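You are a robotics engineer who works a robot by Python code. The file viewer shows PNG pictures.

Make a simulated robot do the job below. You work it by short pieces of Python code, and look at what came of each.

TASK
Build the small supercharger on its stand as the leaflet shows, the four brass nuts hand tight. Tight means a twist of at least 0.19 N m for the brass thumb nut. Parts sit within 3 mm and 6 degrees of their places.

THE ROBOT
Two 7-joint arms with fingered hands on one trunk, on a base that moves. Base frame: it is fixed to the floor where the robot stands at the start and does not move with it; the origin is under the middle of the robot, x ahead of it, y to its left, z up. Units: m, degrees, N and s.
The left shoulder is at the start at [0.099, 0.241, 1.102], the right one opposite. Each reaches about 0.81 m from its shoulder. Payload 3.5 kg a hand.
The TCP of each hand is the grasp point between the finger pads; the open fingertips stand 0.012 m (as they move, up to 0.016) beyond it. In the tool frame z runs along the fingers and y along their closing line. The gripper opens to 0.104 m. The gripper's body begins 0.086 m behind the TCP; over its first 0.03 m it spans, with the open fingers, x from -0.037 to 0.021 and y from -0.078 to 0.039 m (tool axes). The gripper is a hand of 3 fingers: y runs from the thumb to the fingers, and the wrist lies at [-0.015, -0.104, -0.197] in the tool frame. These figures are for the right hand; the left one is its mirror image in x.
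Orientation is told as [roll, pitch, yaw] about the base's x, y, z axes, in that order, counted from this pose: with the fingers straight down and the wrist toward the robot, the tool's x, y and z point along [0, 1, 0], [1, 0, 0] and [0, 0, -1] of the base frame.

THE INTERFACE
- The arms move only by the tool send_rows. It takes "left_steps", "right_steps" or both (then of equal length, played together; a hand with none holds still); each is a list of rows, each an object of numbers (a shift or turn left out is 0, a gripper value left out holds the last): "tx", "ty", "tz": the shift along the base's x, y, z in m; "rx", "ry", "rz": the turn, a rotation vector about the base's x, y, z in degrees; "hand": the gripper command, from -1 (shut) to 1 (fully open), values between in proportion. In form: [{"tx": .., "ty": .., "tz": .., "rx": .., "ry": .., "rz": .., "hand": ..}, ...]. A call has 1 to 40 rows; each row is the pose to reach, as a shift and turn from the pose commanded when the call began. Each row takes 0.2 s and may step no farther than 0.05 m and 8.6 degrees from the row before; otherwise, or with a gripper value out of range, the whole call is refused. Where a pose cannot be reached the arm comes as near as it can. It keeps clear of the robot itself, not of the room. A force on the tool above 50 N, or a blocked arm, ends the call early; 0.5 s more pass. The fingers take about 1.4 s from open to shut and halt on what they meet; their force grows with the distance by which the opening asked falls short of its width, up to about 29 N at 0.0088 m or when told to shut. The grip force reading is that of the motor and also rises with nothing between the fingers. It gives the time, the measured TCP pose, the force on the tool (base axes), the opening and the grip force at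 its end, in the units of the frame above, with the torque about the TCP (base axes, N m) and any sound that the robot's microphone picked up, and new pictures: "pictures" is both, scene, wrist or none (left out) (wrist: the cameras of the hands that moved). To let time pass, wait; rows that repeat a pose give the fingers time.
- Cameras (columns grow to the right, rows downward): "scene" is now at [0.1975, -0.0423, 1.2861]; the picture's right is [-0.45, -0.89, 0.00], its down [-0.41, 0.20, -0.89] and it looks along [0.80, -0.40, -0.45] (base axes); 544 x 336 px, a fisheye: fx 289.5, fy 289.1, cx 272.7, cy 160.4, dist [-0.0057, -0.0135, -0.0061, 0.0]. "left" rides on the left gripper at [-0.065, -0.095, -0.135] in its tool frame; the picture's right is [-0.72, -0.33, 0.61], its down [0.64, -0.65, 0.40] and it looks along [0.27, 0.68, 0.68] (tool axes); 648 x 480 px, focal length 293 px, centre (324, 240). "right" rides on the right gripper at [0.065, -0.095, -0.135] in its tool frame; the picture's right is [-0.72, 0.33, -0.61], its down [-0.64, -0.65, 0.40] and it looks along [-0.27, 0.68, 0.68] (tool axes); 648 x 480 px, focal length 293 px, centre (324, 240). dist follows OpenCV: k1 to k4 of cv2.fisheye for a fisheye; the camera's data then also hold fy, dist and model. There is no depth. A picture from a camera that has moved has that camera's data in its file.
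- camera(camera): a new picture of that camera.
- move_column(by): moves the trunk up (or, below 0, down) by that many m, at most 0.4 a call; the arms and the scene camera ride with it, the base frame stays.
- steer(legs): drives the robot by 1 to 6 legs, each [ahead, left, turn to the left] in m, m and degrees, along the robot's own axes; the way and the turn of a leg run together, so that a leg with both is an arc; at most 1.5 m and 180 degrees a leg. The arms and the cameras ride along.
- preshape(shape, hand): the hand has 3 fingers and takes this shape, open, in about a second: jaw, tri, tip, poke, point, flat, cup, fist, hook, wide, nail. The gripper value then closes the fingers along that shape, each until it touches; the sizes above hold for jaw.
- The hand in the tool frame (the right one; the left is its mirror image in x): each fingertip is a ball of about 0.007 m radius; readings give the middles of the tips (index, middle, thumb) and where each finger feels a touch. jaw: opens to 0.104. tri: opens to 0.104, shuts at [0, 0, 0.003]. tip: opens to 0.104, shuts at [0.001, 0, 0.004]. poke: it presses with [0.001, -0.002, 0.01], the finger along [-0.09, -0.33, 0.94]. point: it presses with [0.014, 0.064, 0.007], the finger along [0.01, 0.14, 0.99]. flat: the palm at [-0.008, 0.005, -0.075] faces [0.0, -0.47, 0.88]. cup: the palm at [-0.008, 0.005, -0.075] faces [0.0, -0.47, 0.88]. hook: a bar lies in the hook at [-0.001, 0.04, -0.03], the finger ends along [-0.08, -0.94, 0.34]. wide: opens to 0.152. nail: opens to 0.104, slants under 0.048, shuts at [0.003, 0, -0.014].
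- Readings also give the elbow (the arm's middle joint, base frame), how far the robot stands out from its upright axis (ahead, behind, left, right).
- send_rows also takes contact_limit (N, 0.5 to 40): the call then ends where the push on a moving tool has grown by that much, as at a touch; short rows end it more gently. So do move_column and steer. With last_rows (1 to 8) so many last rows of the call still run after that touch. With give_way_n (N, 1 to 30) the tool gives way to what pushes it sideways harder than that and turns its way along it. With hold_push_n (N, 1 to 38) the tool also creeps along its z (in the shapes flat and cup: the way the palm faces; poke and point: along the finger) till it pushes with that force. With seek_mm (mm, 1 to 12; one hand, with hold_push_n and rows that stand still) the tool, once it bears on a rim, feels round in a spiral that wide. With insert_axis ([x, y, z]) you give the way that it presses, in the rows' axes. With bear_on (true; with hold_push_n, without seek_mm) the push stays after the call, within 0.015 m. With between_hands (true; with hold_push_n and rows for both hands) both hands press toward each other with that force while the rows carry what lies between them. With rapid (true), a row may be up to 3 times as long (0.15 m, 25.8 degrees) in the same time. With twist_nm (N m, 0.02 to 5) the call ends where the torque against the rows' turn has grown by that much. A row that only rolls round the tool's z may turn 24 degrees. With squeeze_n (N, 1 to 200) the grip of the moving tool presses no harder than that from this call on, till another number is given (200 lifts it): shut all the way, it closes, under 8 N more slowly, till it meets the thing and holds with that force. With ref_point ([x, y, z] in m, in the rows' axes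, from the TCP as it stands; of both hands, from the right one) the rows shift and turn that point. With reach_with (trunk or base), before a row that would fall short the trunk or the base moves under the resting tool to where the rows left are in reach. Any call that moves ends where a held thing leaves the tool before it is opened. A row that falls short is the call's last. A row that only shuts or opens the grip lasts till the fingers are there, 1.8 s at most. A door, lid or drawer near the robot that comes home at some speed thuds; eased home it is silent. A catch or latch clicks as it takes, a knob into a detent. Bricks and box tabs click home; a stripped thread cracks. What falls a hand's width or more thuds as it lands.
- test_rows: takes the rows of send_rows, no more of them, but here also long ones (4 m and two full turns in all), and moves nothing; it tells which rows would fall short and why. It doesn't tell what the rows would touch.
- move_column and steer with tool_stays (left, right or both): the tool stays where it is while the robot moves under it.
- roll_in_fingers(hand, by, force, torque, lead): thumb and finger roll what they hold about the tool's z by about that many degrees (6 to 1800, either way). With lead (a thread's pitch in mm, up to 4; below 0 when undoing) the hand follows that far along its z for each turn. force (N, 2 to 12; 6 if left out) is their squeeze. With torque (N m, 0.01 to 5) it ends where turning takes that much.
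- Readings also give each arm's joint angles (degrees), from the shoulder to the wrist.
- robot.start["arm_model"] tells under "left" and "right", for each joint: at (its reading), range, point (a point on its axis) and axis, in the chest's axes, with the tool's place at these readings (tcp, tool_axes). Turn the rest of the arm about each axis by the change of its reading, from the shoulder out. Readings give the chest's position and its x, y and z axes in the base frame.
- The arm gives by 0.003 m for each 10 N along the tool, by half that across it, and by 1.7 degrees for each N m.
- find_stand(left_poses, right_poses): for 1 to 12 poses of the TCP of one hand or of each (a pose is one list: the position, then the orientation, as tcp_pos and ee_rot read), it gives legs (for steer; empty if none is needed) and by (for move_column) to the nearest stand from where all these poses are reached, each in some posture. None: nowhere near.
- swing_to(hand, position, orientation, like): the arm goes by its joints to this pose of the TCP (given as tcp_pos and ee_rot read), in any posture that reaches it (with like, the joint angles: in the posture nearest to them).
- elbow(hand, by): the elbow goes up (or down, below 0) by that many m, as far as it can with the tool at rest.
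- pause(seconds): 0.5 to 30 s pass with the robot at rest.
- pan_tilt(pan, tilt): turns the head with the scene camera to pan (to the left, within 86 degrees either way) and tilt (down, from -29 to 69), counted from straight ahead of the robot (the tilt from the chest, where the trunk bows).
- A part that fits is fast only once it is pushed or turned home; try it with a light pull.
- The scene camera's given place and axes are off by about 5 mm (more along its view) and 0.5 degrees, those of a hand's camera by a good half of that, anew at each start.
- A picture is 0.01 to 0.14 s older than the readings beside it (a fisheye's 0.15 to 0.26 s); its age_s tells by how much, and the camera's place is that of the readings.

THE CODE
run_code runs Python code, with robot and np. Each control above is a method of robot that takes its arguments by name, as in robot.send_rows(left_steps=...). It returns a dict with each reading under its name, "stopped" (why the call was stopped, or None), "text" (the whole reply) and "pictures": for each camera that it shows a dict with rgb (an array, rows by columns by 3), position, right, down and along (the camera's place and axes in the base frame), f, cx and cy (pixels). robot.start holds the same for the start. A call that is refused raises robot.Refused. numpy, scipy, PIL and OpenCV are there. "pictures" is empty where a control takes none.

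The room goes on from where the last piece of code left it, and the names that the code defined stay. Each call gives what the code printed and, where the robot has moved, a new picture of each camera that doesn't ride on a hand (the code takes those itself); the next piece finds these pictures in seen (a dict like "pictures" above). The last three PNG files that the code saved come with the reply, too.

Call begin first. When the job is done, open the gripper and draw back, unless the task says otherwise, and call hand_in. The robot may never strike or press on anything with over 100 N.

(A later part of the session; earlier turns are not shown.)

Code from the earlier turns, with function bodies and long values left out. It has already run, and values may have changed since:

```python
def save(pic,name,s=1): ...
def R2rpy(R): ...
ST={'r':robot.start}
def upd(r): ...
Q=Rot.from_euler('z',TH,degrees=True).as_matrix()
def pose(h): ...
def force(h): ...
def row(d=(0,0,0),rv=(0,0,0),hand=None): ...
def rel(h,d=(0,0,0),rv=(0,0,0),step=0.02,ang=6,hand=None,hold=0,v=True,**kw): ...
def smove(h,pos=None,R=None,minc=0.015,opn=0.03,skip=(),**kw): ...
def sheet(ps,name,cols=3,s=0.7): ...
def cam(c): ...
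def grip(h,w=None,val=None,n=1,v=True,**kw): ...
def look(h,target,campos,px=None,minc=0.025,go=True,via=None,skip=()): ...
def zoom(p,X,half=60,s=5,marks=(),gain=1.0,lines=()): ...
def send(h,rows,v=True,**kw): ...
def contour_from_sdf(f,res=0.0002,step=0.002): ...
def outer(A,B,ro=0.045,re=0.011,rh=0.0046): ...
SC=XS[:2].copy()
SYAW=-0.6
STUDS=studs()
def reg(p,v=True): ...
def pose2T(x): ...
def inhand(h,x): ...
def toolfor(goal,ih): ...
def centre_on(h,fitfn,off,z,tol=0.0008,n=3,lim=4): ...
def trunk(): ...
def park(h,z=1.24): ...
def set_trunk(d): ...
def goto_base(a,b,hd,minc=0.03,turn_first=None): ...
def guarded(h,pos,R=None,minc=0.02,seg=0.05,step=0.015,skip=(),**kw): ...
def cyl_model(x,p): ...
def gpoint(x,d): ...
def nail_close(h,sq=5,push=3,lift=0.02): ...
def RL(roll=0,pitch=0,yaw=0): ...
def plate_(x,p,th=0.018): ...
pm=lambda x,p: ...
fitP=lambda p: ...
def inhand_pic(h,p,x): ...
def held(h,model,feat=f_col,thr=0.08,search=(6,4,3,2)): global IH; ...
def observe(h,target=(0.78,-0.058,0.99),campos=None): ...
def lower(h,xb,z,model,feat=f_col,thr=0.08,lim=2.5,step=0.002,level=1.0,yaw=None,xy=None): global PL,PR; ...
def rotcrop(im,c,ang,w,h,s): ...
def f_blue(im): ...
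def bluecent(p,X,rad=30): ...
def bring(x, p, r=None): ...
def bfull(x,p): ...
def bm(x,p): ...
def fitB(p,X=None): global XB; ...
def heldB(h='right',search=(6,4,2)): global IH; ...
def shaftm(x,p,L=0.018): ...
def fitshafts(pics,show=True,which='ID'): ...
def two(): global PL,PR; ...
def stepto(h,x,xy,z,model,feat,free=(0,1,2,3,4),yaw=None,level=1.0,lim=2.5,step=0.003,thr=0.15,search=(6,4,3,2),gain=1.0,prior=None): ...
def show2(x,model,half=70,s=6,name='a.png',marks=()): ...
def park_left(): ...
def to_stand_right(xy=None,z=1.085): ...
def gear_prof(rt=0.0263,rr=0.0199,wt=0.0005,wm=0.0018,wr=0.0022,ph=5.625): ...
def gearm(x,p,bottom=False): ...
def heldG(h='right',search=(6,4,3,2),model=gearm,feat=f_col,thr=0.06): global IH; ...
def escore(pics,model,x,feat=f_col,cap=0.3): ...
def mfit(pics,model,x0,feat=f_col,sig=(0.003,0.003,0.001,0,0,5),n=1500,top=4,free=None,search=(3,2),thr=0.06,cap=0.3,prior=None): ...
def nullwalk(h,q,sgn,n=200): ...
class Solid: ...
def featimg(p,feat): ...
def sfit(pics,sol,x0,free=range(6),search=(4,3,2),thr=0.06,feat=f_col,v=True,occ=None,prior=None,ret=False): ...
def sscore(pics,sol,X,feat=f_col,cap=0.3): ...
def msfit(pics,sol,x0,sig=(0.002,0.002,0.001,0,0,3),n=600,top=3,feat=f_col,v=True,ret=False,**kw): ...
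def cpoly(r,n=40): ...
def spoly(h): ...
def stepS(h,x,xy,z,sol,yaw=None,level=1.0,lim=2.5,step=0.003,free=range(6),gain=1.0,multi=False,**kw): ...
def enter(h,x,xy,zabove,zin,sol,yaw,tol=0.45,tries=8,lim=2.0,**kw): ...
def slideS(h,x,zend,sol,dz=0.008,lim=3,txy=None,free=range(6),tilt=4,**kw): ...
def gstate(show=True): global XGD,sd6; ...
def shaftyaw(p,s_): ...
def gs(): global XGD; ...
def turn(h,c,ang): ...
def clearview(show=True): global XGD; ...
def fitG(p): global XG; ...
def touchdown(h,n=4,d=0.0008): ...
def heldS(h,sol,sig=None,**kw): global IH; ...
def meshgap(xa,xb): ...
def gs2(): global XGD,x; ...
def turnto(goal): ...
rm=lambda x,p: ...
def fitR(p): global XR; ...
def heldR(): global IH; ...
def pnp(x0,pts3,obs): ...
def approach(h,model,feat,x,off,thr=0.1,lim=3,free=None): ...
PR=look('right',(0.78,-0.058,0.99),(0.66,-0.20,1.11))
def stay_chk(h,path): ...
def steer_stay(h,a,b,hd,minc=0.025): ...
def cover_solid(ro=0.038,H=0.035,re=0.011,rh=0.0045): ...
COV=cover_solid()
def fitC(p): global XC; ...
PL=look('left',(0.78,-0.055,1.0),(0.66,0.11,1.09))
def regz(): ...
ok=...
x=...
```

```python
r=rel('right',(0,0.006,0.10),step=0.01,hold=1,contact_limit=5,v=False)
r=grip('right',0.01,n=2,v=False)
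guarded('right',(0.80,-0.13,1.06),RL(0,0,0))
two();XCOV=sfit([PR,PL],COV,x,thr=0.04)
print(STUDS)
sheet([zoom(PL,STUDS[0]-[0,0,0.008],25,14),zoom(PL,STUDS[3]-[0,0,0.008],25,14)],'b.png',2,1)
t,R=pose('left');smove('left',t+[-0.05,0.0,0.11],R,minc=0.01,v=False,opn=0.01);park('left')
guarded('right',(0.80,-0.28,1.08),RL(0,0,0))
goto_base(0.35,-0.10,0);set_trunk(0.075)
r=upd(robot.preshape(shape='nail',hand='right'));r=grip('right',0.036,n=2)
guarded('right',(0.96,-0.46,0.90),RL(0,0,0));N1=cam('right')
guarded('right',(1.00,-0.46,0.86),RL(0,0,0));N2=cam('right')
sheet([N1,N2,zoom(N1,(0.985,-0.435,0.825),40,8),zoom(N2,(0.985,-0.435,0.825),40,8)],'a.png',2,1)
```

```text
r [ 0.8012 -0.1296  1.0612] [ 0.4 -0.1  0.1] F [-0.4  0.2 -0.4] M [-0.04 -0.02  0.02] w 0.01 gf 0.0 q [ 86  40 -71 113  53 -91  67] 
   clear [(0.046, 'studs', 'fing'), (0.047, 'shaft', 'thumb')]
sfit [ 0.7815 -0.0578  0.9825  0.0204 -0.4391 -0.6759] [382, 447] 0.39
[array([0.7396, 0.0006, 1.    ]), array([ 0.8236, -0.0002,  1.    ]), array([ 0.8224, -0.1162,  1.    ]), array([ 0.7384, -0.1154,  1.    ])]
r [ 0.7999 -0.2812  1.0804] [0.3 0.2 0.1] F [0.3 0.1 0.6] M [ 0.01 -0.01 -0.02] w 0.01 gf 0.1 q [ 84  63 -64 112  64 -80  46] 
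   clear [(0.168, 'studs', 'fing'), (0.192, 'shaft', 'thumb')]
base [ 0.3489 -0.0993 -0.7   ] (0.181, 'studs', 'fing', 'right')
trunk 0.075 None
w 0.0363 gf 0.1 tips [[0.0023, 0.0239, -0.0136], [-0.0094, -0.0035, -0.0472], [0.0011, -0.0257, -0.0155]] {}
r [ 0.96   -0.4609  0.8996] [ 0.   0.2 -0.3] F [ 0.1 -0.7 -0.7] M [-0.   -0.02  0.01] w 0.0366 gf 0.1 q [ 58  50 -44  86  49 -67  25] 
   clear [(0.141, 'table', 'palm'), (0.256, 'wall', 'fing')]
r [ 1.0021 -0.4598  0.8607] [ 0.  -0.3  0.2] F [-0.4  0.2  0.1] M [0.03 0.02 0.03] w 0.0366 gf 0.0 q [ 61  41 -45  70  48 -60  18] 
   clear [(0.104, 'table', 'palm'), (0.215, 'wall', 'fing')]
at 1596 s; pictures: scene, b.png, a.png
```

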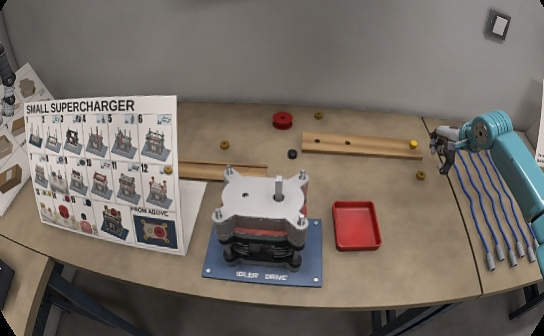

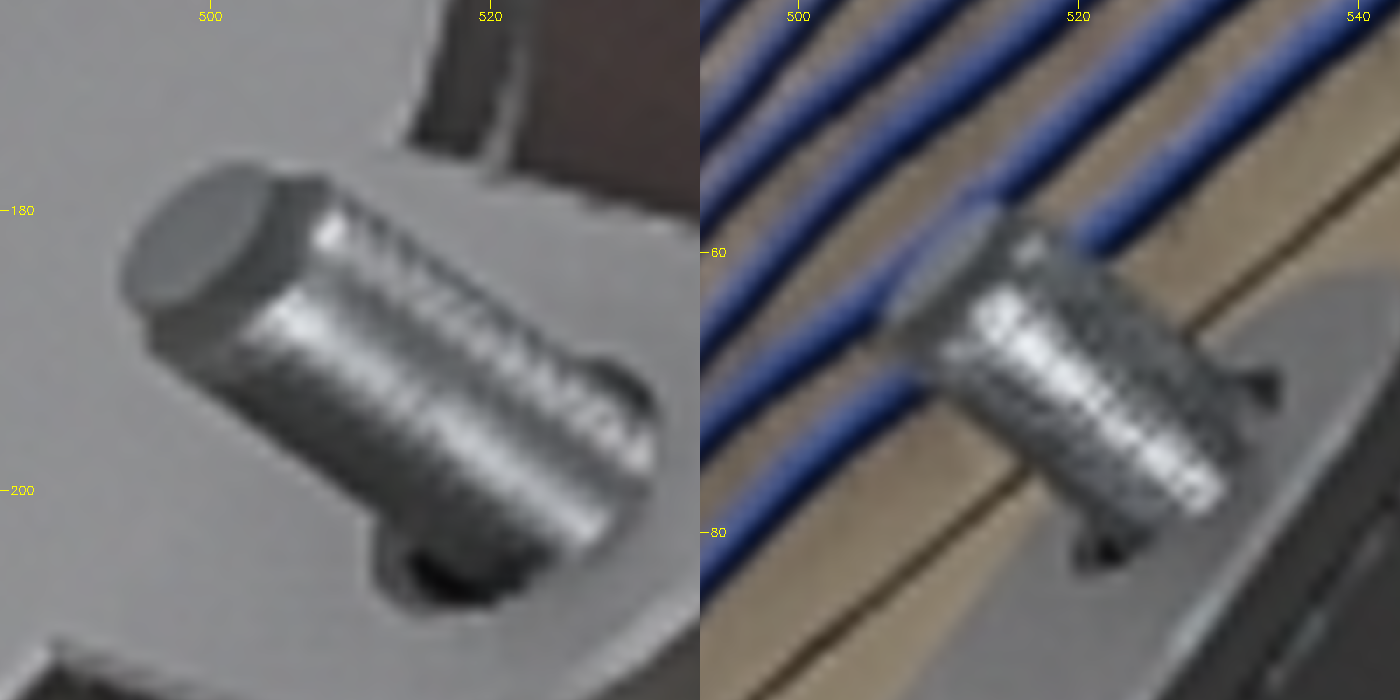

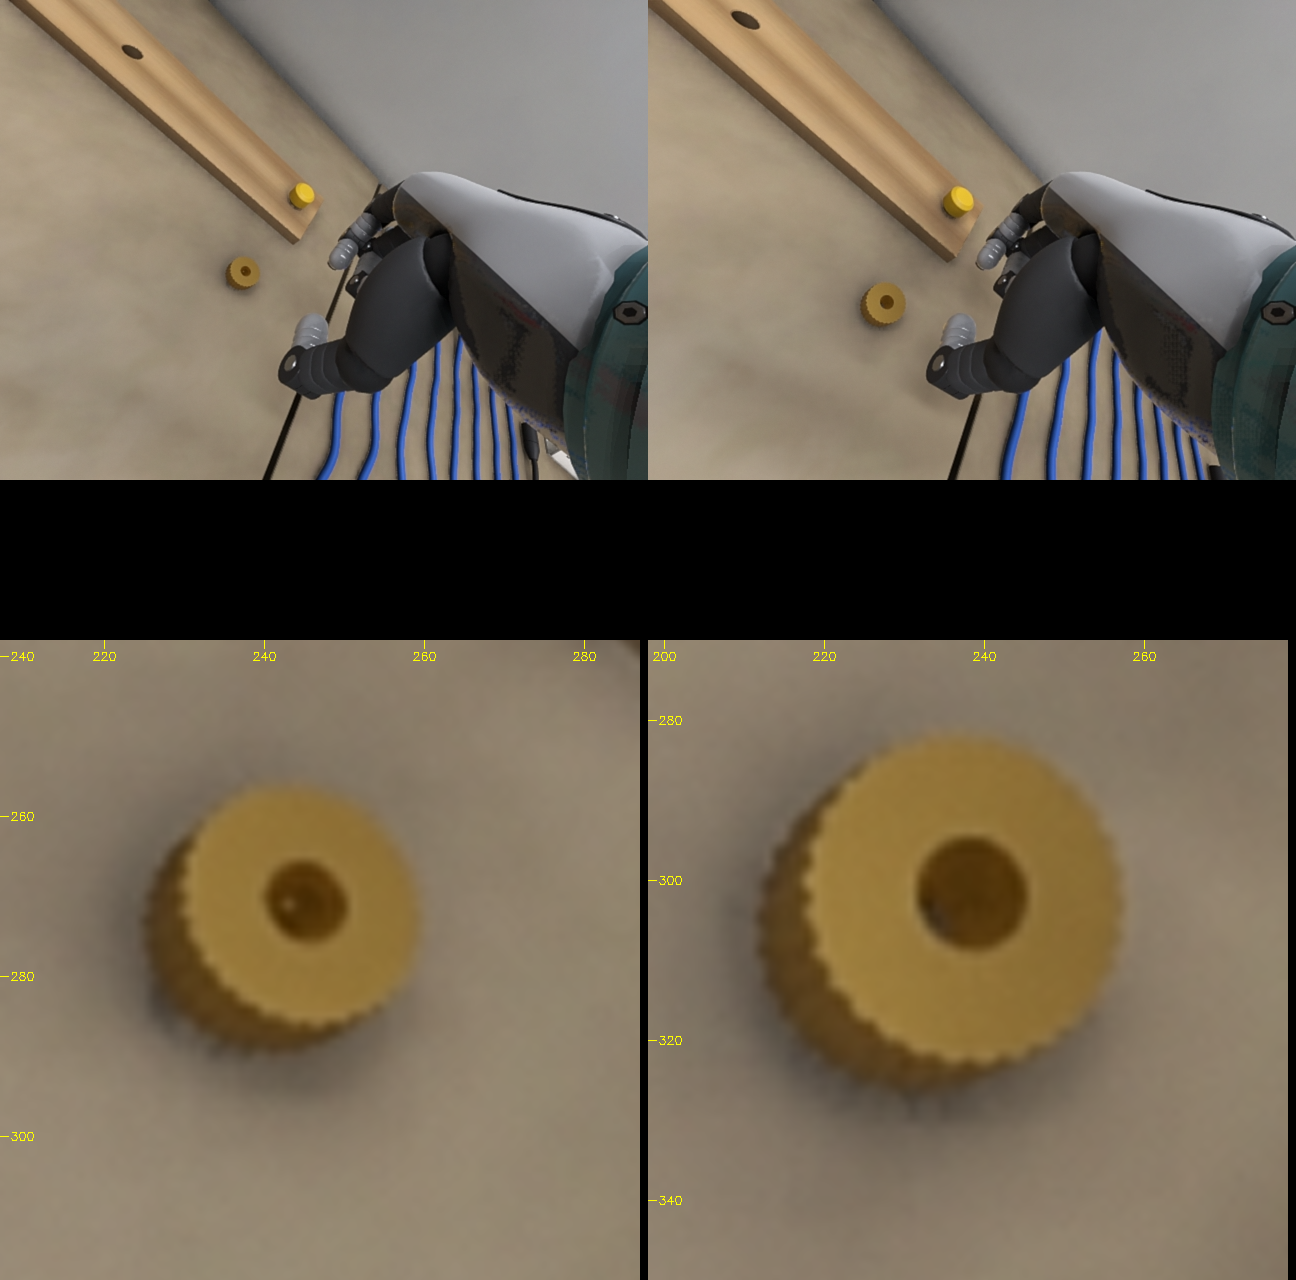

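```python
def nut_solid(r=0.0124,rh=0.0042,H=0.010): return Solid([([cpoly(r,48),cpoly(rh,20)],-H,0)],ds=0.0015)
NUT=nut_solid()
XN=msfit([N1,N2],NUT,np.r_[0.985,-0.435,0.83,0,0,0],sig=(0.004,0.004,0.001,0,0,0),free=[0,1,2])
for r_ in (0.012,0.0124,0.0128):print(r_,[round(sscore([N1,N2],nut_solid(r_,0.0042,H),sfit([N1,N2],nut_solid(r_,0.0042,H),XN,free=[0,1,2],v=False),cap=0.6)[0],4) for H in (0.009,0.010,0.011,0.012)])
def fitN(p):
    global XN
    XN=sfit([p],NUT,XN,free=[0,1],search=(6,4,3,2));return XN
Rg=RL(0,0,30)
guarded('right',(XN[0],XN[1]-0.002,0.85),Rg)
p=centre_on('right',fitN,(0.0015,-0.001,0),0.828,n=3)
sheet([zoom(q,XN[:3],60,5,lines=NUT(XN,q)) for q in (N1,N2,p)],'a.png',3,1)
```

```text
msfit [ 0.9868 -0.4308  0.8302  0.      0.      0.    ] score 0.277 0.37 [111, 107]
0.012 [np.float64(0.3811), np.float64(0.3846), np.float64(0.3874), np.float64(0.387)]
0.0124 [np.float64(0.4008), np.float64(0.4011), np.float64(0.4056), np.float64(0.4016)]
0.0128 [np.float64(0.4092), np.float64(0.4097), np.float64(0.4133), np.float64(0.4055)]
r [ 0.9848 -0.4324  0.8494] [-0.1 -0.1 30. ] F [-0.2  0.4  1. ] M [ 0.   -0.01 -0.02] w 0.0366 gf 0.2 q [ 61  40 -44  64  70 -58 -23] 
   clear [(0.09, 'table', 'palm'), (0.234, 'wall', 'palm')]
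sfit [ 0.9894 -0.4285  0.8302  0.      0.      0.    ] [99] 0.24
  d [  6.2   3.1 -21.4]
sfit [ 0.9894 -0.4297  0.8302  0.      0.      0.    ] [87] 0.31
  d [-2.3  0.5 -1.9]
sfit [ 0.9888 -0.429   0.8302  0.      0.      0.    ] [95] 0.38
  d [-0.2  0.1  1.8]
at 1601 s; pictures: scene, a.png
```

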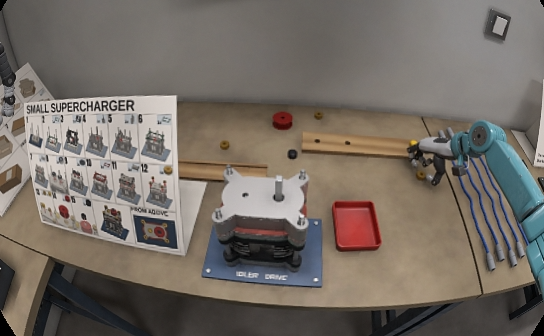

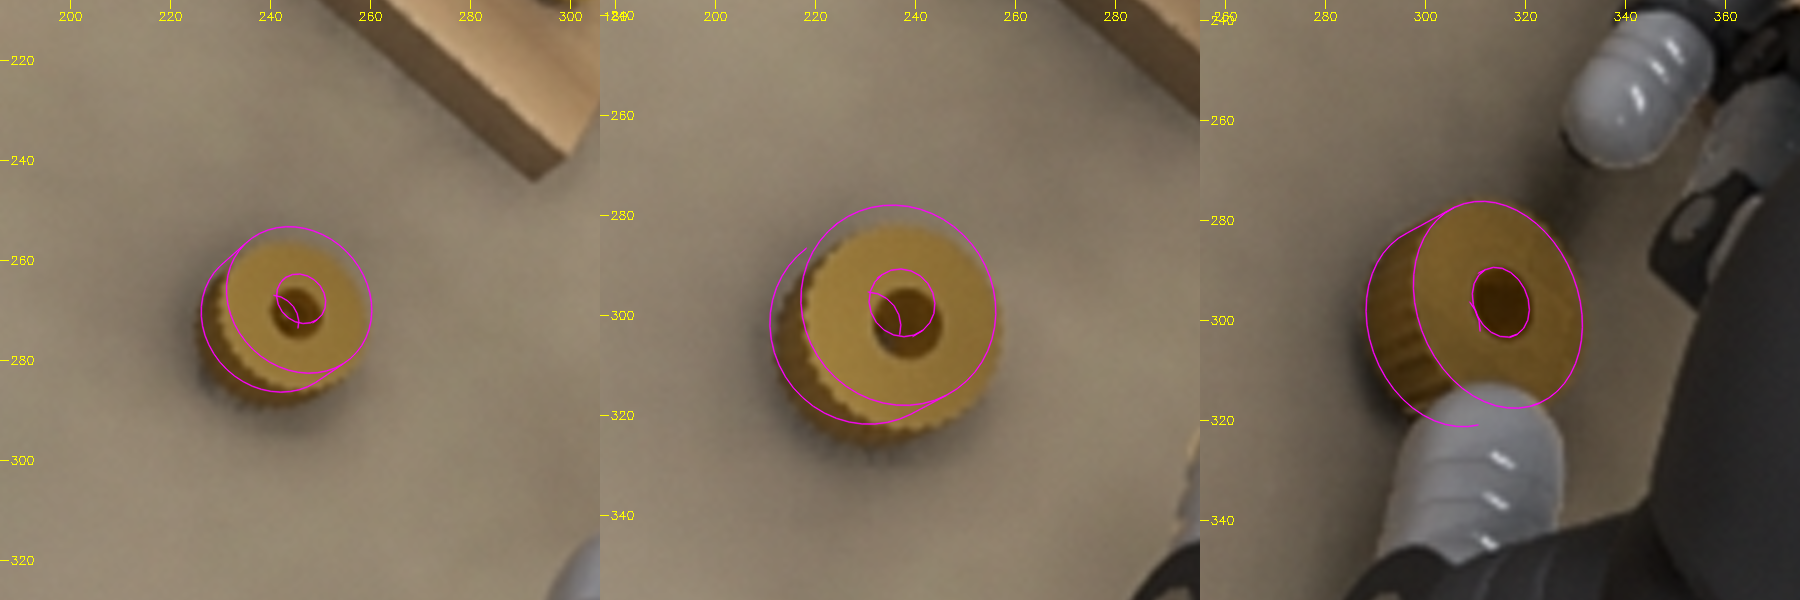

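```python
NUT=nut_solid(0.0127,0.0043,0.011);XN[2]=0.831
p=centre_on('right',fitN,(0.0015,-0.001,0),0.818,n=2)
r=nail_close('right',sq=6)
t,R=pose('right');IH=inhand('right',np.r_[t+R@[0.0015,-0.001,-0.018],0,0,0])
def heldN(h,sol=None,sig=(0.0015,0.0015,0.001,3,3,0)): return heldS(h,sol or NUT,sig=sig,free=[0,1,2,3,4])
p,x=heldN('right');print(ST['r']['right_fingertips'])
save(zoom(p,x[:3],60,6,lines=NUT(x,p)),'b.png')
```

```text
sfit [ 0.9881 -0.43    0.831   0.      0.      0.    ] [86] 0.32
  d [ -0.9  -0.9 -11.3]
sfit [ 0.986  -0.4298  0.831   0.      0.      0.    ] [91] 0.32
  d [-1.7 -1.3  1.2]
r [ 0.987  -0.4314  0.8139] [-0.1  0.1 30.5] F [ 0.1 -0.4  2.5] M [ 0.05 -0.02  0.01] w 0.0361 gf 0.1 q [ 59  37 -44  58  71 -55 -28] 
   [[0.0048, 0.0207, -0.007], None, None]
r [ 0.9864 -0.4324  0.8133] [-0.2  0.2 30.4] F [-0.8 -0.7  2.7] M [ 0.03 -0.01 -0.01] w 0.0184 gf 6.3 q [ 59  37 -44  58  71 -55 -28] 
   [[0.0039, 0.0127, -0.0117], None, [0.0035, -0.0121, -0.0153]]
r [ 0.987  -0.4327  0.8321] [-0.2  0.4 30.3] F [ 0.2 -0.2 -1.2] M [ 0.01 -0.02  0.01] w 0.0179 gf 6.1 q [ 60  38 -44  60  70 -57 -26] 
   [[0.003, 0.0109, -0.0136], None, [0.0028, -0.0118, -0.0162]]
held [-0.0003  0.0034 -0.0157] [-0.9  1.1  0. ] 0.2 [86] 0.0179 6.1 [[0.003, 0.0109, -0.0136], None, [0.0028, -0.0118, -0.0162]]
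[[0.0026, 0.016, -0.0142], [-0.0084, -0.0017, -0.0589], [0.0023, -0.0163, -0.0152]]
at 1609 s; pictures: scene, b.png
```

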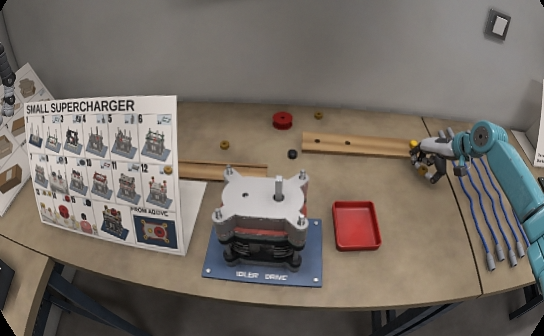

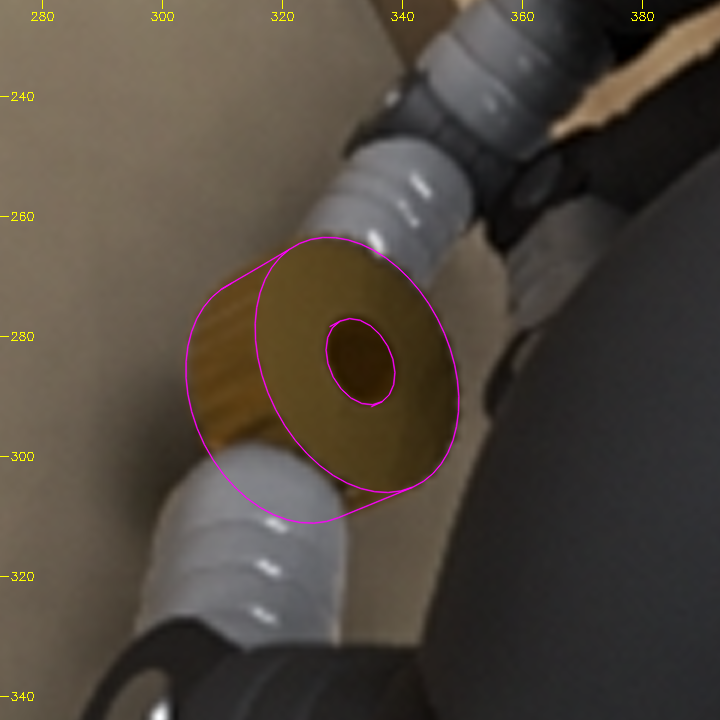

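```python
NUT=nut_solid(0.01235,0.0042,0.0107)
p,x=heldN('right')
guarded('right',(0.93,-0.38,0.93),RL(0,0,15),step=0.012);p,x=heldN('right')
guarded('right',(0.85,-0.30,1.02),RL(0,0,0),step=0.012)
steer_stay('right',0.28,0.02,0)
r=upd(robot.move_column(by=float(0.12-trunk()),tool_stays='right'))
p,x=heldN('right')
pos,R=toolfor(np.r_[STUDS[3][:2],1.05,0,0,x[5]],IH);print(pos,R2rpy(R))
guarded('right',(0.76,-0.19,1.04),RL(0,0,0),step=0.012)
guarded('right',pos,R,minc=0.005,step=0.01)
PL=look('left',(0.76,-0.09,1.0),(0.645,0.06,1.09))
p,x=heldN('right')
two();sheet([PR,PL],'a.png',2,1.3)
```

```text
held [ 0.0018  0.0003 -0.0194] [-0.8  1.3  0. ] 0.22 [93] 0.0179 6.1 [[0.003, 0.0109, -0.0136], None, [0.0028, -0.0118, -0.0162]]
r [ 0.9297 -0.3792  0.9286] [-0.   0.3 15.2] F [-1.1 -0.1 -0.4] M [0.01 0.01 0.  ] w 0.0187 gf 6.5 q [ 59  48 -43  98  53 -73  20] 
   clear [(0.171, 'table', 'palm'), (0.208, 'studs', 'cam')]
held [ 0.0015 -0.0002 -0.0194] [  0.1  -1.2 -15.1] 0.28 [82] 0.0187 6.5 [[0.0028, 0.0111, -0.0142], None, [0.0031, -0.0121, -0.0148]]
r [ 0.85   -0.2995  1.0202] [-0.   0.5 -0.1] F [-0.  -0.5  0.1] M [-0.01  0.02  0.02] w 0.0187 gf 5.9 q [  68   41  -44  122   47 -104   55] 
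   clear [(0.162, 'chest', 'fore'), (0.167, 'studs', 'cam')]
((0.168, 'studs', 'cam', 'right'), np.float64(0.0), array([ 66.,  52., -38., 103.,  53., -89.,  33.]))
None [ 0.2759  0.02   -0.5   ] [ 66.6  50.2 -37.6 102.3  52.3 -88.7  32.7]
held [ 0.002  -0.0008 -0.0196] [ -1.    0.4 -30.3] 0.26 [95] 0.0179 5.8 [[0.0019, 0.0108, -0.0143], None, [0.003, -0.0124, -0.015]]
[ 0.7394 -0.1171  1.0304] [ 0.6022 -0.6576 -0.006 ]
r [ 0.7595 -0.1932  1.0397] [0.  0.1 0. ] F [-0.4  0.8 -0.3] M [ 0.03  0.01 -0.01] w 0.0178 gf 6.3 q [  60   44  -43  125   45 -101   54] 
   clear [(0.071, 'studs', 'thumb'), (0.098, 'shaft', 'fing')]
r [ 0.738  -0.1161  1.0319] [ 1.  -0.7  0.4] F [-1.  -0.  -0.8] M [0.02 0.02 0.04] w 0.0178 gf 6.1 q [  64   35  -54  128   39 -106   66] 
   clear [(0.017, 'studs', 'fing'), (0.033, 'shaft', 'fing')]
look [ 0.7995 -0.0051  1.0634] [ 38. -21. -75.] (0.048, 'studs', 'thumb') [ 61.6  25.7 -60.4 118.8  25.  -59.    2.1]
held [ 0.0025 -0.0011 -0.0195] [  0.7  -0.2 -30.1] 0.27 [96] 0.0178 5.8 [[0.0013, 0.0104, -0.0133], None, [0.0031, -0.0127, -0.0158]]
at 1632 s; pictures: scene, a.png
```

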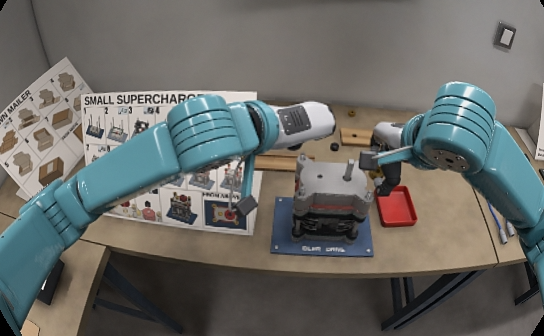

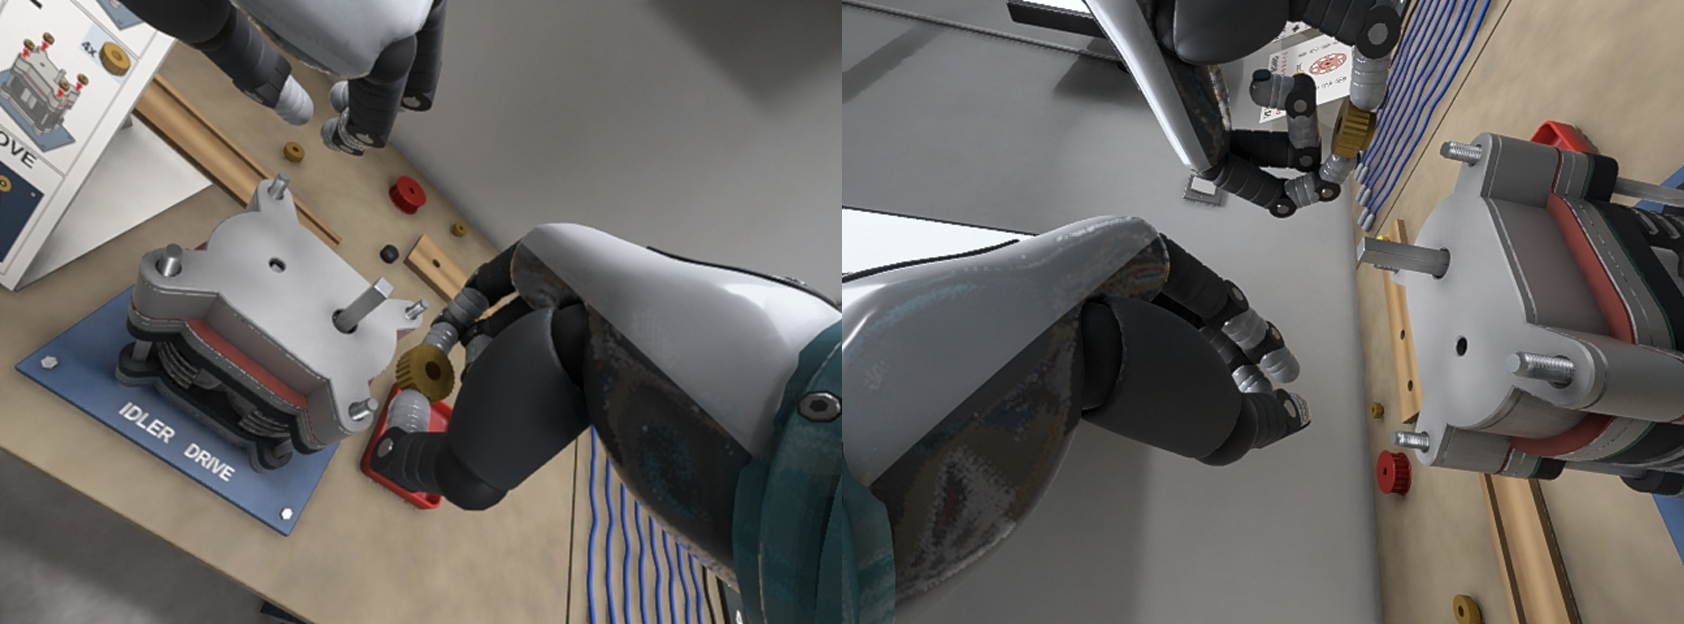

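```python
reg_old=reg
def build_ref(free_studs=(0,1,2,3)):
    global REF
    L=contour_from_sdf(lambda A,B:outer(A,B,0.038,0.011,0.0045)&(np.hypot(A,B+0.024)>0.0074)&(np.hypot(A,B-0.025)>0.0041),step=0.003)
    L=sorted(L,key=lambda l:-np.ptp(l[:,1]));o,R=pose2T(XREF);P=[(L,-0.035,0)]
    for i in free_studs:
        c=R.T@(STUDS[i]-o);P+=[([cpoly(0.0038,16)+c[:2]],0.0005,c[2]-0.002,''),([cpoly(0.0029,12)+c[:2]],c[2]-0.002,c[2],'t')]
    REF=Solid(P,ds=0.003)
XREF=np.r_[0.7813,-0.0578,0.9825,0,0,-0.66];build_ref()
def reg(p,v=True):
    x,med,n=sfit([p],REF,XREF,free=[0,1,2],search=(5,3,2),thr=0.06,v=False,ret=True,prior=[.002]*3+[1]*3)
    q=dict(p);q['position']=p['position']-(x[:3]-XREF[:3])
    if v:print('reg',p.get('name'),((x[:3]-XREF[:3])*1000).round(1),round(med,2),n)
    return q
a,b=cam('right'),cam('left');reg_old(a);PR=reg(a);reg_old(b);PL=reg(b)
STUD=Solid([([cpoly(0.0038,16)],-0.016,-0.002,''),([cpoly(0.0029,12)],-0.002,0,'t')],ds=0.0012)
for i in range(4): print(i,(sfit([PR,PL],STUD,np.r_[STUDS[i],0,0,0],free=[0,1,2],search=(3,2,1.5),v=False)[:3]-STUDS[i])*1000)
x=msfit([PR,PL],NUT,x,sig=(0.001,0.001,0.001,2,2,0),free=range(5))
sheet([zoom(p,STUDS[3]+[0,0.02,0.01],110,4,lines=NUT(x,p)+REF(XREF,p)) for p in (PR,PL)],'a.png',2,1)
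```

```text
reg right [-0.1 -1.3  1. ] 0.28 236
reg right [ 0.3 -1.4  1.7] 0.43 [467]
reg left [ 0.5 -0.6  0.6] 0.42 113
reg left [ 0.4 -0.4  1.1] 0.51 [451]
0 [-0.1987 -0.0058 -0.5828]
1 [-0.5108  0.0177  0.2232]
2 [-0.1706 -0.0461 -0.0911]
3 [ 0.0534 -0.1484 -0.5853]
msfit [  0.7363  -0.1132   1.0523   1.2616   0.158  -30.0873] score 0.25 0.32 [84, 93]
at 1632 s; pictures: a.png
```

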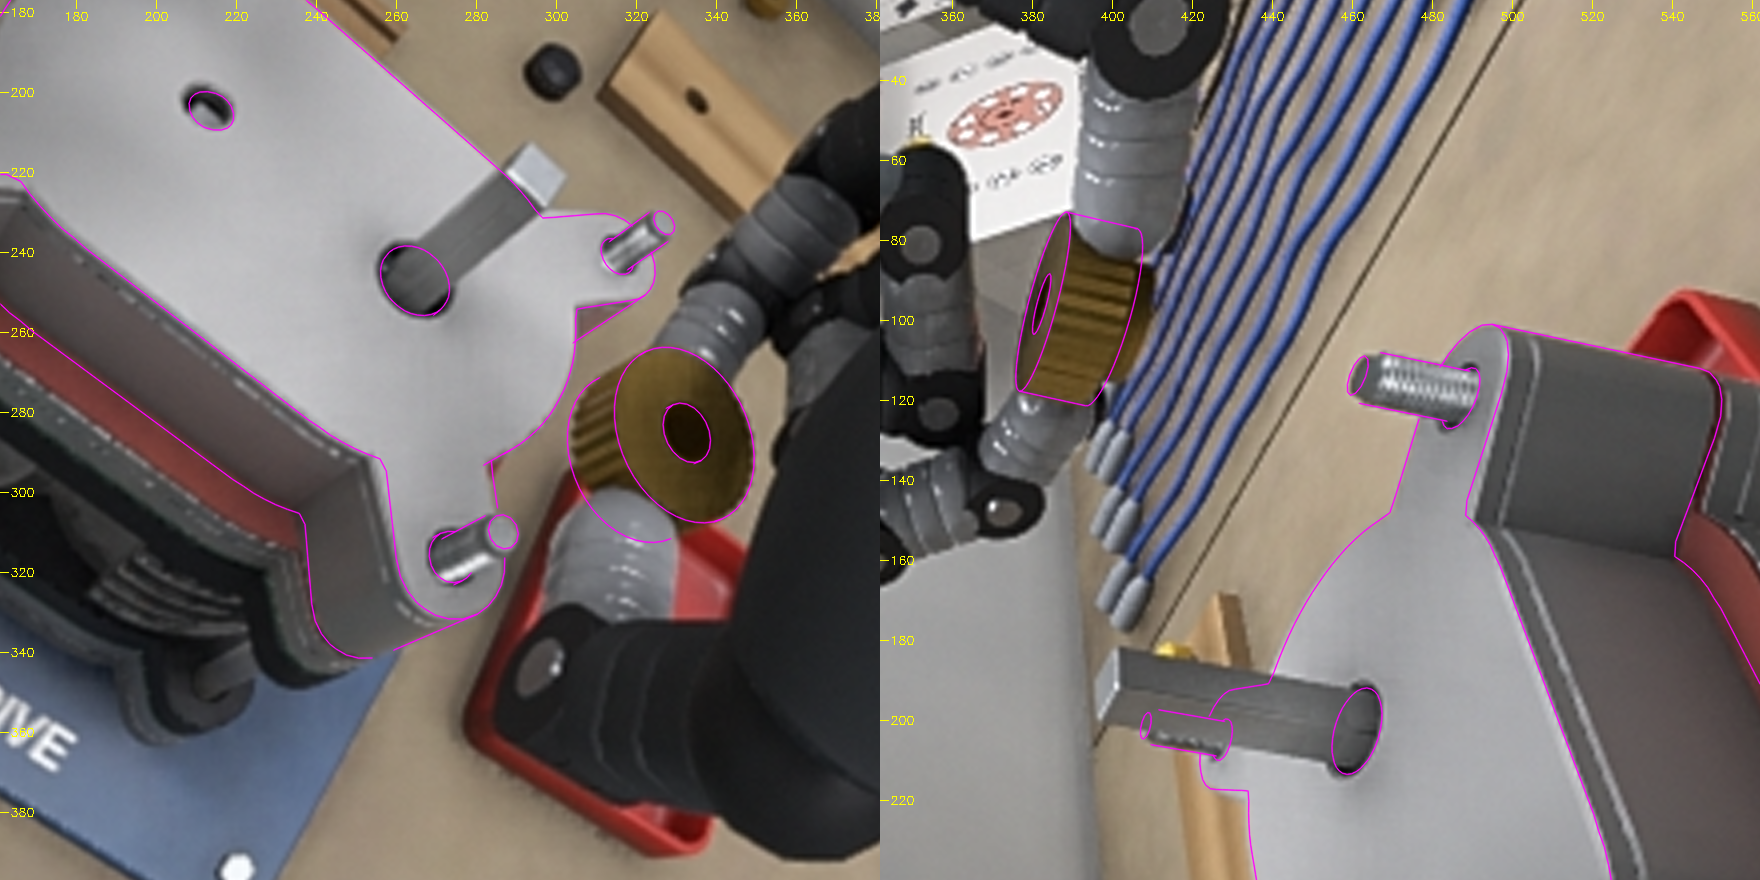

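```python
F5=range(5)
x,ok=stepS('right',x,STUDS[3],1.022,NUT,step=0.006,free=F5,level=0.7)
x,ok=stepS('right',x,STUDS[3],1.0155,NUT,free=F5,level=0.5,gain=0.8)
sheet([zoom(p,STUDS[3]+[0,0.0,0.005],45,9,lines=NUT(x,p),gain=1.4) for p in (PR,PL)],'a.png',2,1)
```

```text
[ 0.7 -0.7] 1.0208 [  1.    0.5 -30.1] 0.28 [83, 96] F [ 0.4 -0.2 -0.8] 0.0178 6.7
[-0.2 -1.2] 1.0159 [ -0.4  -0.1 -30.1] 0.3 [82, 99] F [-0.1 -0.  -0.1] 0.0178 6.0
at 1635 s; pictures: scene, a.png
```

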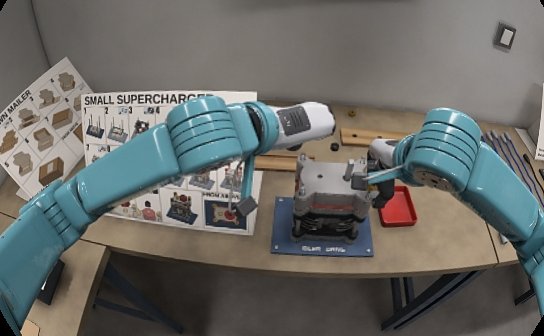

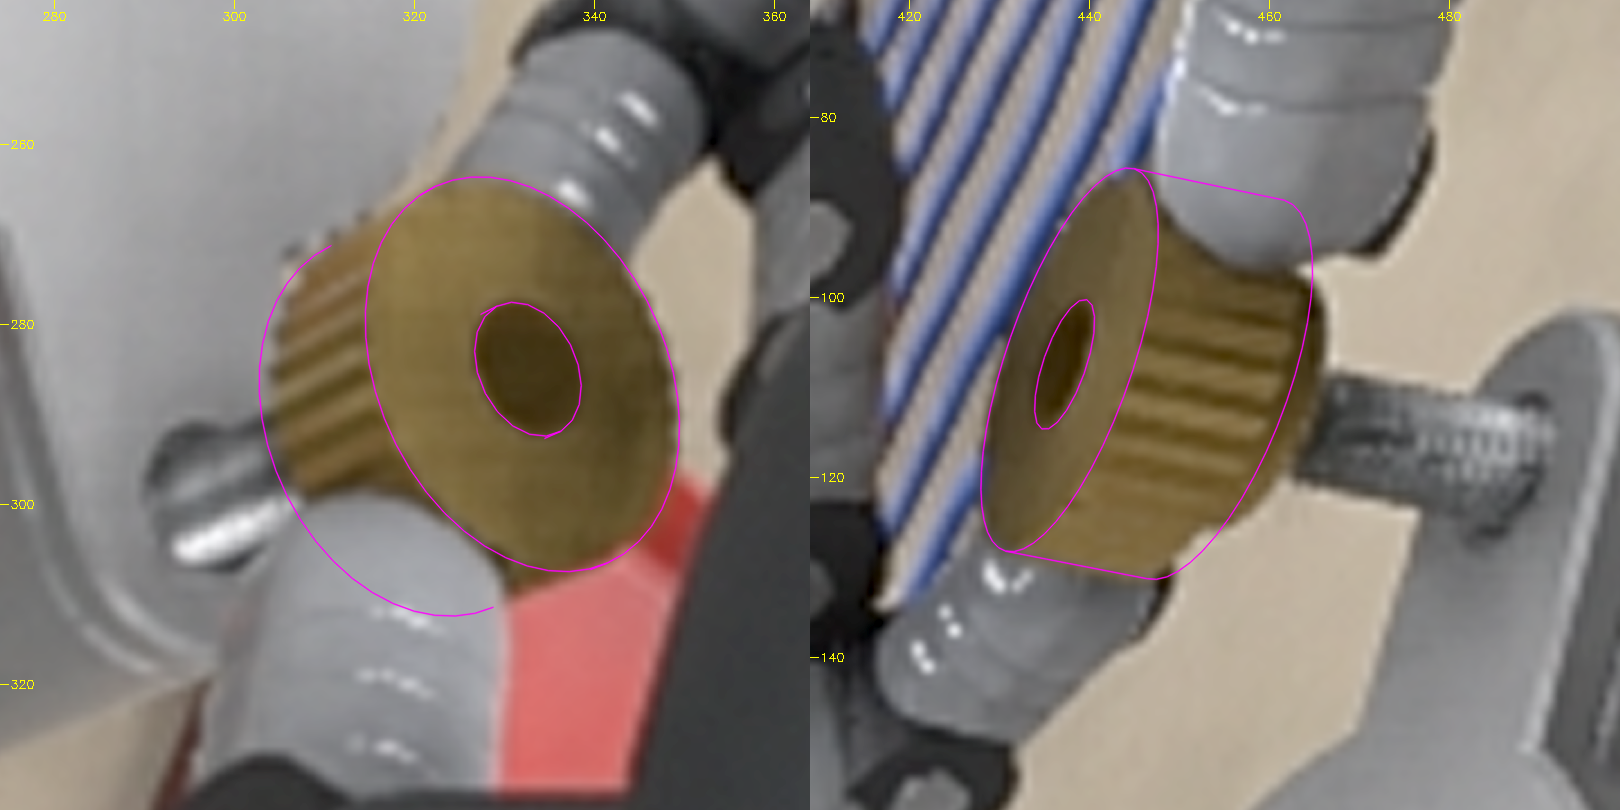

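```python
def nut_solid(r=0.01235,rh=0.0042,H=0.009,rb=0.009,HB=0.013): return Solid([([cpoly(r,48),cpoly(rh,20)],-H,0),([cpoly(rb,36),cpoly(rh,20)],-HB,-H,'b')],ds=0.0015)
res=[]
for H in (0.008,0.009,0.0095):
  for rb in (0.008,0.009,0.01):
    for HB in (0.012,0.013,0.014):
        S_=nut_solid(H=H,rb=rb,HB=HB);res.append((round(sscore([PR,PL],S_,x,cap=0.7)[0],4),H,rb,HB))
res.sort(reverse=True);print(res[:6])
NUT=nut_solid(H=res[0][1],rb=res[0][2],HB=res[0][3]);x=sfit([PR,PL],NUT,x,free=F5)
sheet([zoom(p,STUDS[3]+[0,0.0,0.005],45,9,lines=NUT(x,p),gain=1.4) for p in (PR,PL)],'a.png',2,1)
```

```text
[(np.float64(0.4663), 0.0095, 0.008, 0.014), (np.float64(0.4603), 0.009, 0.008, 0.014), (np.float64(0.4601), 0.0095, 0.009, 0.013), (np.float64(0.4582), 0.0095, 0.009, 0.014), (np.float64(0.4501), 0.009, 0.009, 0.013), (np.float64(0.4494), 0.009, 0.009, 0.014)]
sfit [  0.7382  -0.1165   1.0158  -0.3781  -0.2262 -30.0873] [84, 116] 0.31
at 1635 s; pictures: a.png
```

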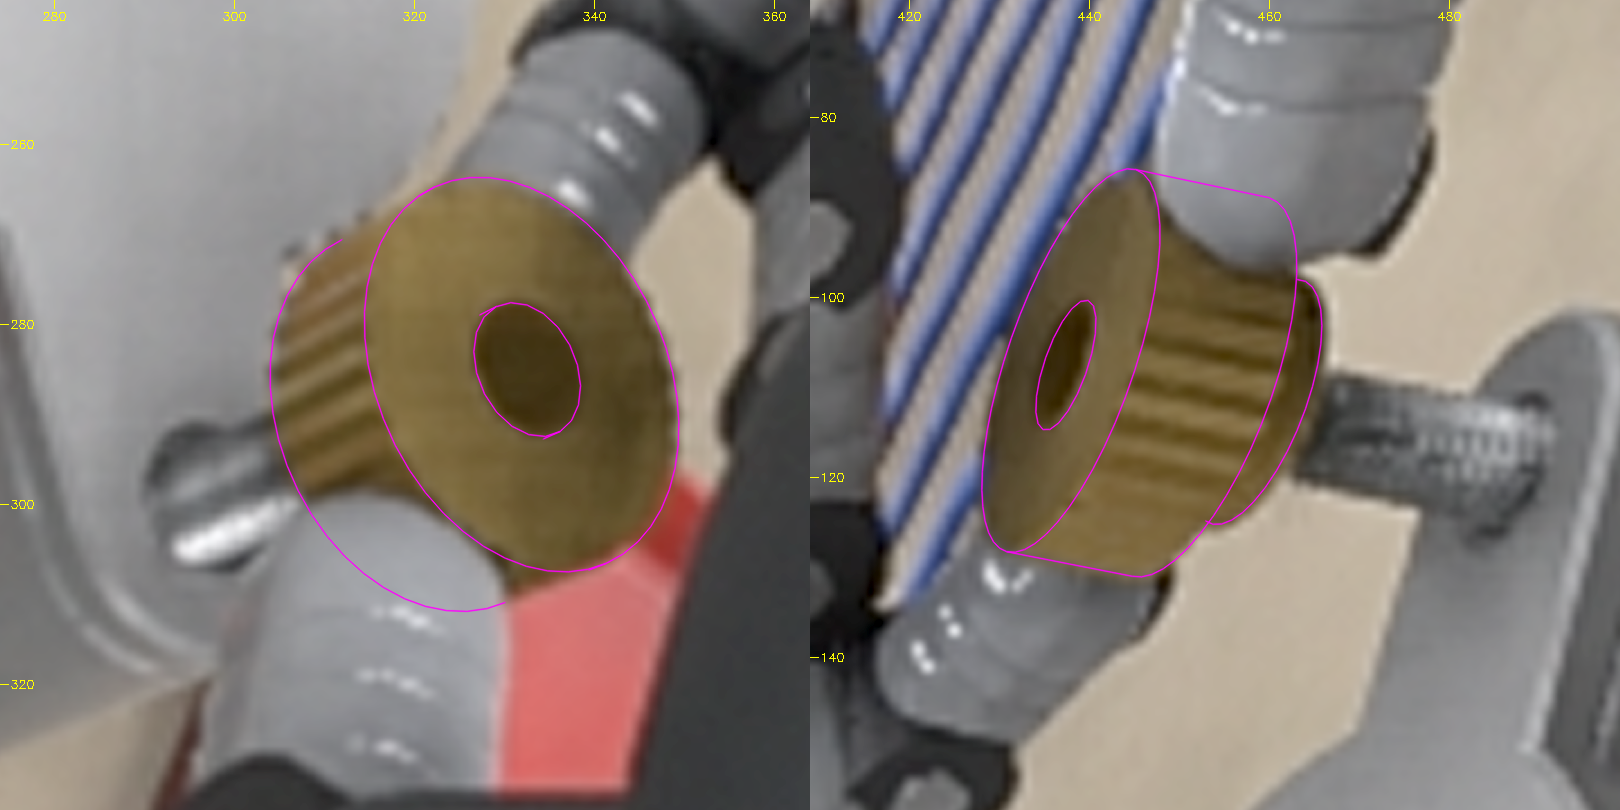

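```python
NUT=nut_solid(H=0.0095,rb=0.0083,HB=0.0137)
def centre_above(h,x,xy,z,sol,tol=0.5,n=6,**kw):
    for i in range(n):
        if np.abs(x[:2]-xy[:2]).max()*1000<tol and abs(x[2]-z)<0.0013 and np.abs(x[3:5]).max()<1.5:break
        x,ok=stepS(h,x,xy,z,sol,level=0.6,gain=0.7,step=0.002,**kw)
    return x
x=centre_above('right',x,STUDS[3],1.0155,NUT,free=F5)
for z in (1.0125,1.0105,1.0085):
    x,ok=stepS('right',x,STUDS[3],z,NUT,level=0,gain=0.3,step=0.001,lim=1.5,free=F5)
    if x[2]>z+0.0012 or force('right')[2]>1:break
r=send('right',[row()]*3)
sheet([zoom(p,STUDS[3]+[0,0.0,0.005],45,9,lines=NUT(x,p),gain=1.4) for p in (PR,PL)],'a.png',2,1)
```

```text
[ 0.5 -1. ] 1.0153 [ -0.2  -0.  -30.1] 0.31 [85, 114] F [ 0.   0.2 -0.1] 0.0178 5.7
[ 0.2 -1. ] 1.0156 [ -0.    0.2 -30.1] 0.29 [86, 114] F [ 0.3  1.  -0.9] 0.0178 5.9
[-0.3 -0.1] 1.0152 [  0.3   0.2 -30.1] 0.27 [86, 116] F [-0.3  0.4  0.1] 0.0178 6.1
[ 0.  -0.2] 1.0126 [  1.1   0.3 -30.1] 0.29 [93, 113] F [-0.6  0.2 -1. ] 0.0178 6.3
[0.1 0.7] 1.0105 [ -1.4  -1.6 -30.1] 0.3 [94, 116] F [ 0.2 -1.  -0.4] 0.0178 5.7
[0.5 0.8] 1.0077 [ -2.3  -2.3 -30.1] 0.31 [92, 109] F [ 0.1 -0.8 -0.5] 0.0178 5.9
r [ 0.7394 -0.1184  0.9872] [ 0.  -0.3 -0.1] F [-0.1 -0.9 -0.1] M [ 0.05  0.01 -0.01] w 0.0178 gf 6.0 q [  60   35  -57  126   33 -102   66] 
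   > right_mean force: [-0.76, -1.15, -0.55] | right_touch: [[0.0022, 0.0106, -0.0142], -, [0.0027, -0.0116, -0.0145]] | right joints allow a turn about the tool's z of: [70.0, -210.0] | stops so far: 1
at 1640 s; pictures: scene, a.png
```

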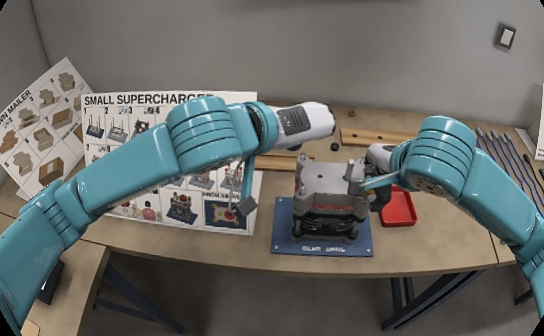

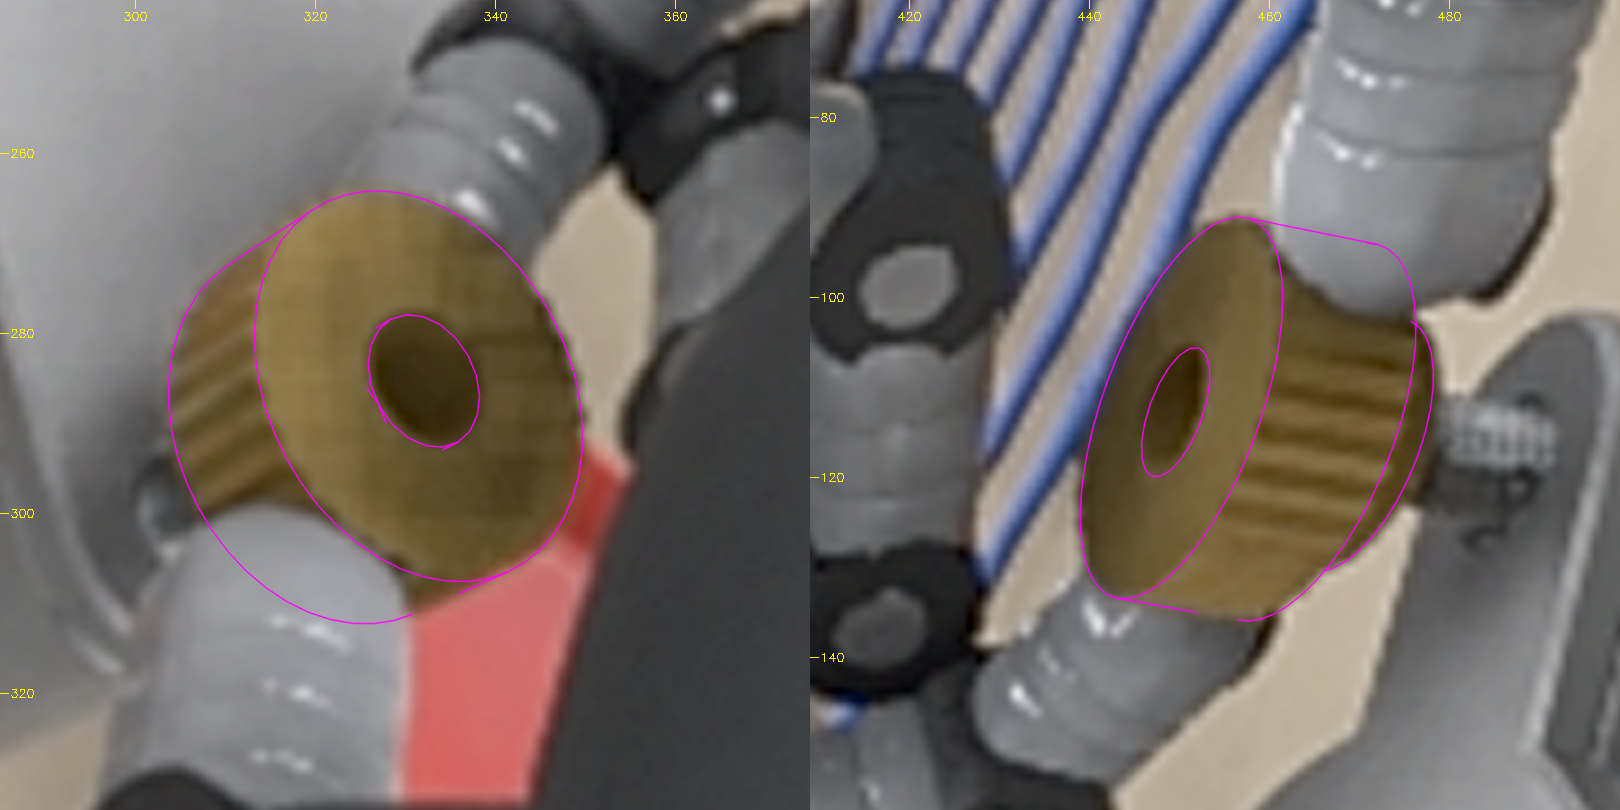

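```python
for z in (1.0062,1.0047,1.003,1.0015):
    x,ok=stepS('right',x,STUDS[3],z,NUT,level=0,gain=0.8,step=0.001,lim=1.5,free=F5)
    r=send('right',[row()]*2,v=False);f=Q.T@np.array(r['right_mean force']);print('   ',f.round(1),pose('right')[0])
    if x[2]>z+0.0012 or f[2]>0.8:break
sheet([zoom(p,STUDS[3]+[0,0.0,0.005],45,9,lines=NUT(x,p),gain=1.4) for p in (PR,PL)],'a.png',2,1)
```

```text
[0.2 0.6] 1.007 [ -1.2  -1.5 -30.1] 0.28 [94, 112] F [ 0.1  0.  -0.2] 0.0178 5.8
    [ 0.2 -0.4 -0.3] [ 0.7393 -0.1175  0.9875]
[0.1 0.7] 1.0049 [ -0.6  -0.8 -30.1] 0.29 [85, 112] F [ 1.   0.1 -0.3] 0.0178 5.8
    [ 0.6 -0.4  0.1] [ 0.7388 -0.1197  0.9837]
[-0.3  0. ] 1.0034 [  0.2  -0.4 -30.1] 0.29 [86, 114] F [ 0.4 -0.2 -0.7] 0.0177 6.3
    [0.5 0.  0.1] [ 0.7394 -0.1194  0.9829]
[ 0.1 -0.2] 1.0019 [  0.5  -0.2 -30.1] 0.31 [86, 113] F [ 1.3 -0.5 -0.3] 0.0177 5.9
    [ 0.4 -0.6  0.2] [ 0.7399 -0.1188  0.9816]
at 1646 s; pictures: scene, a.png
```

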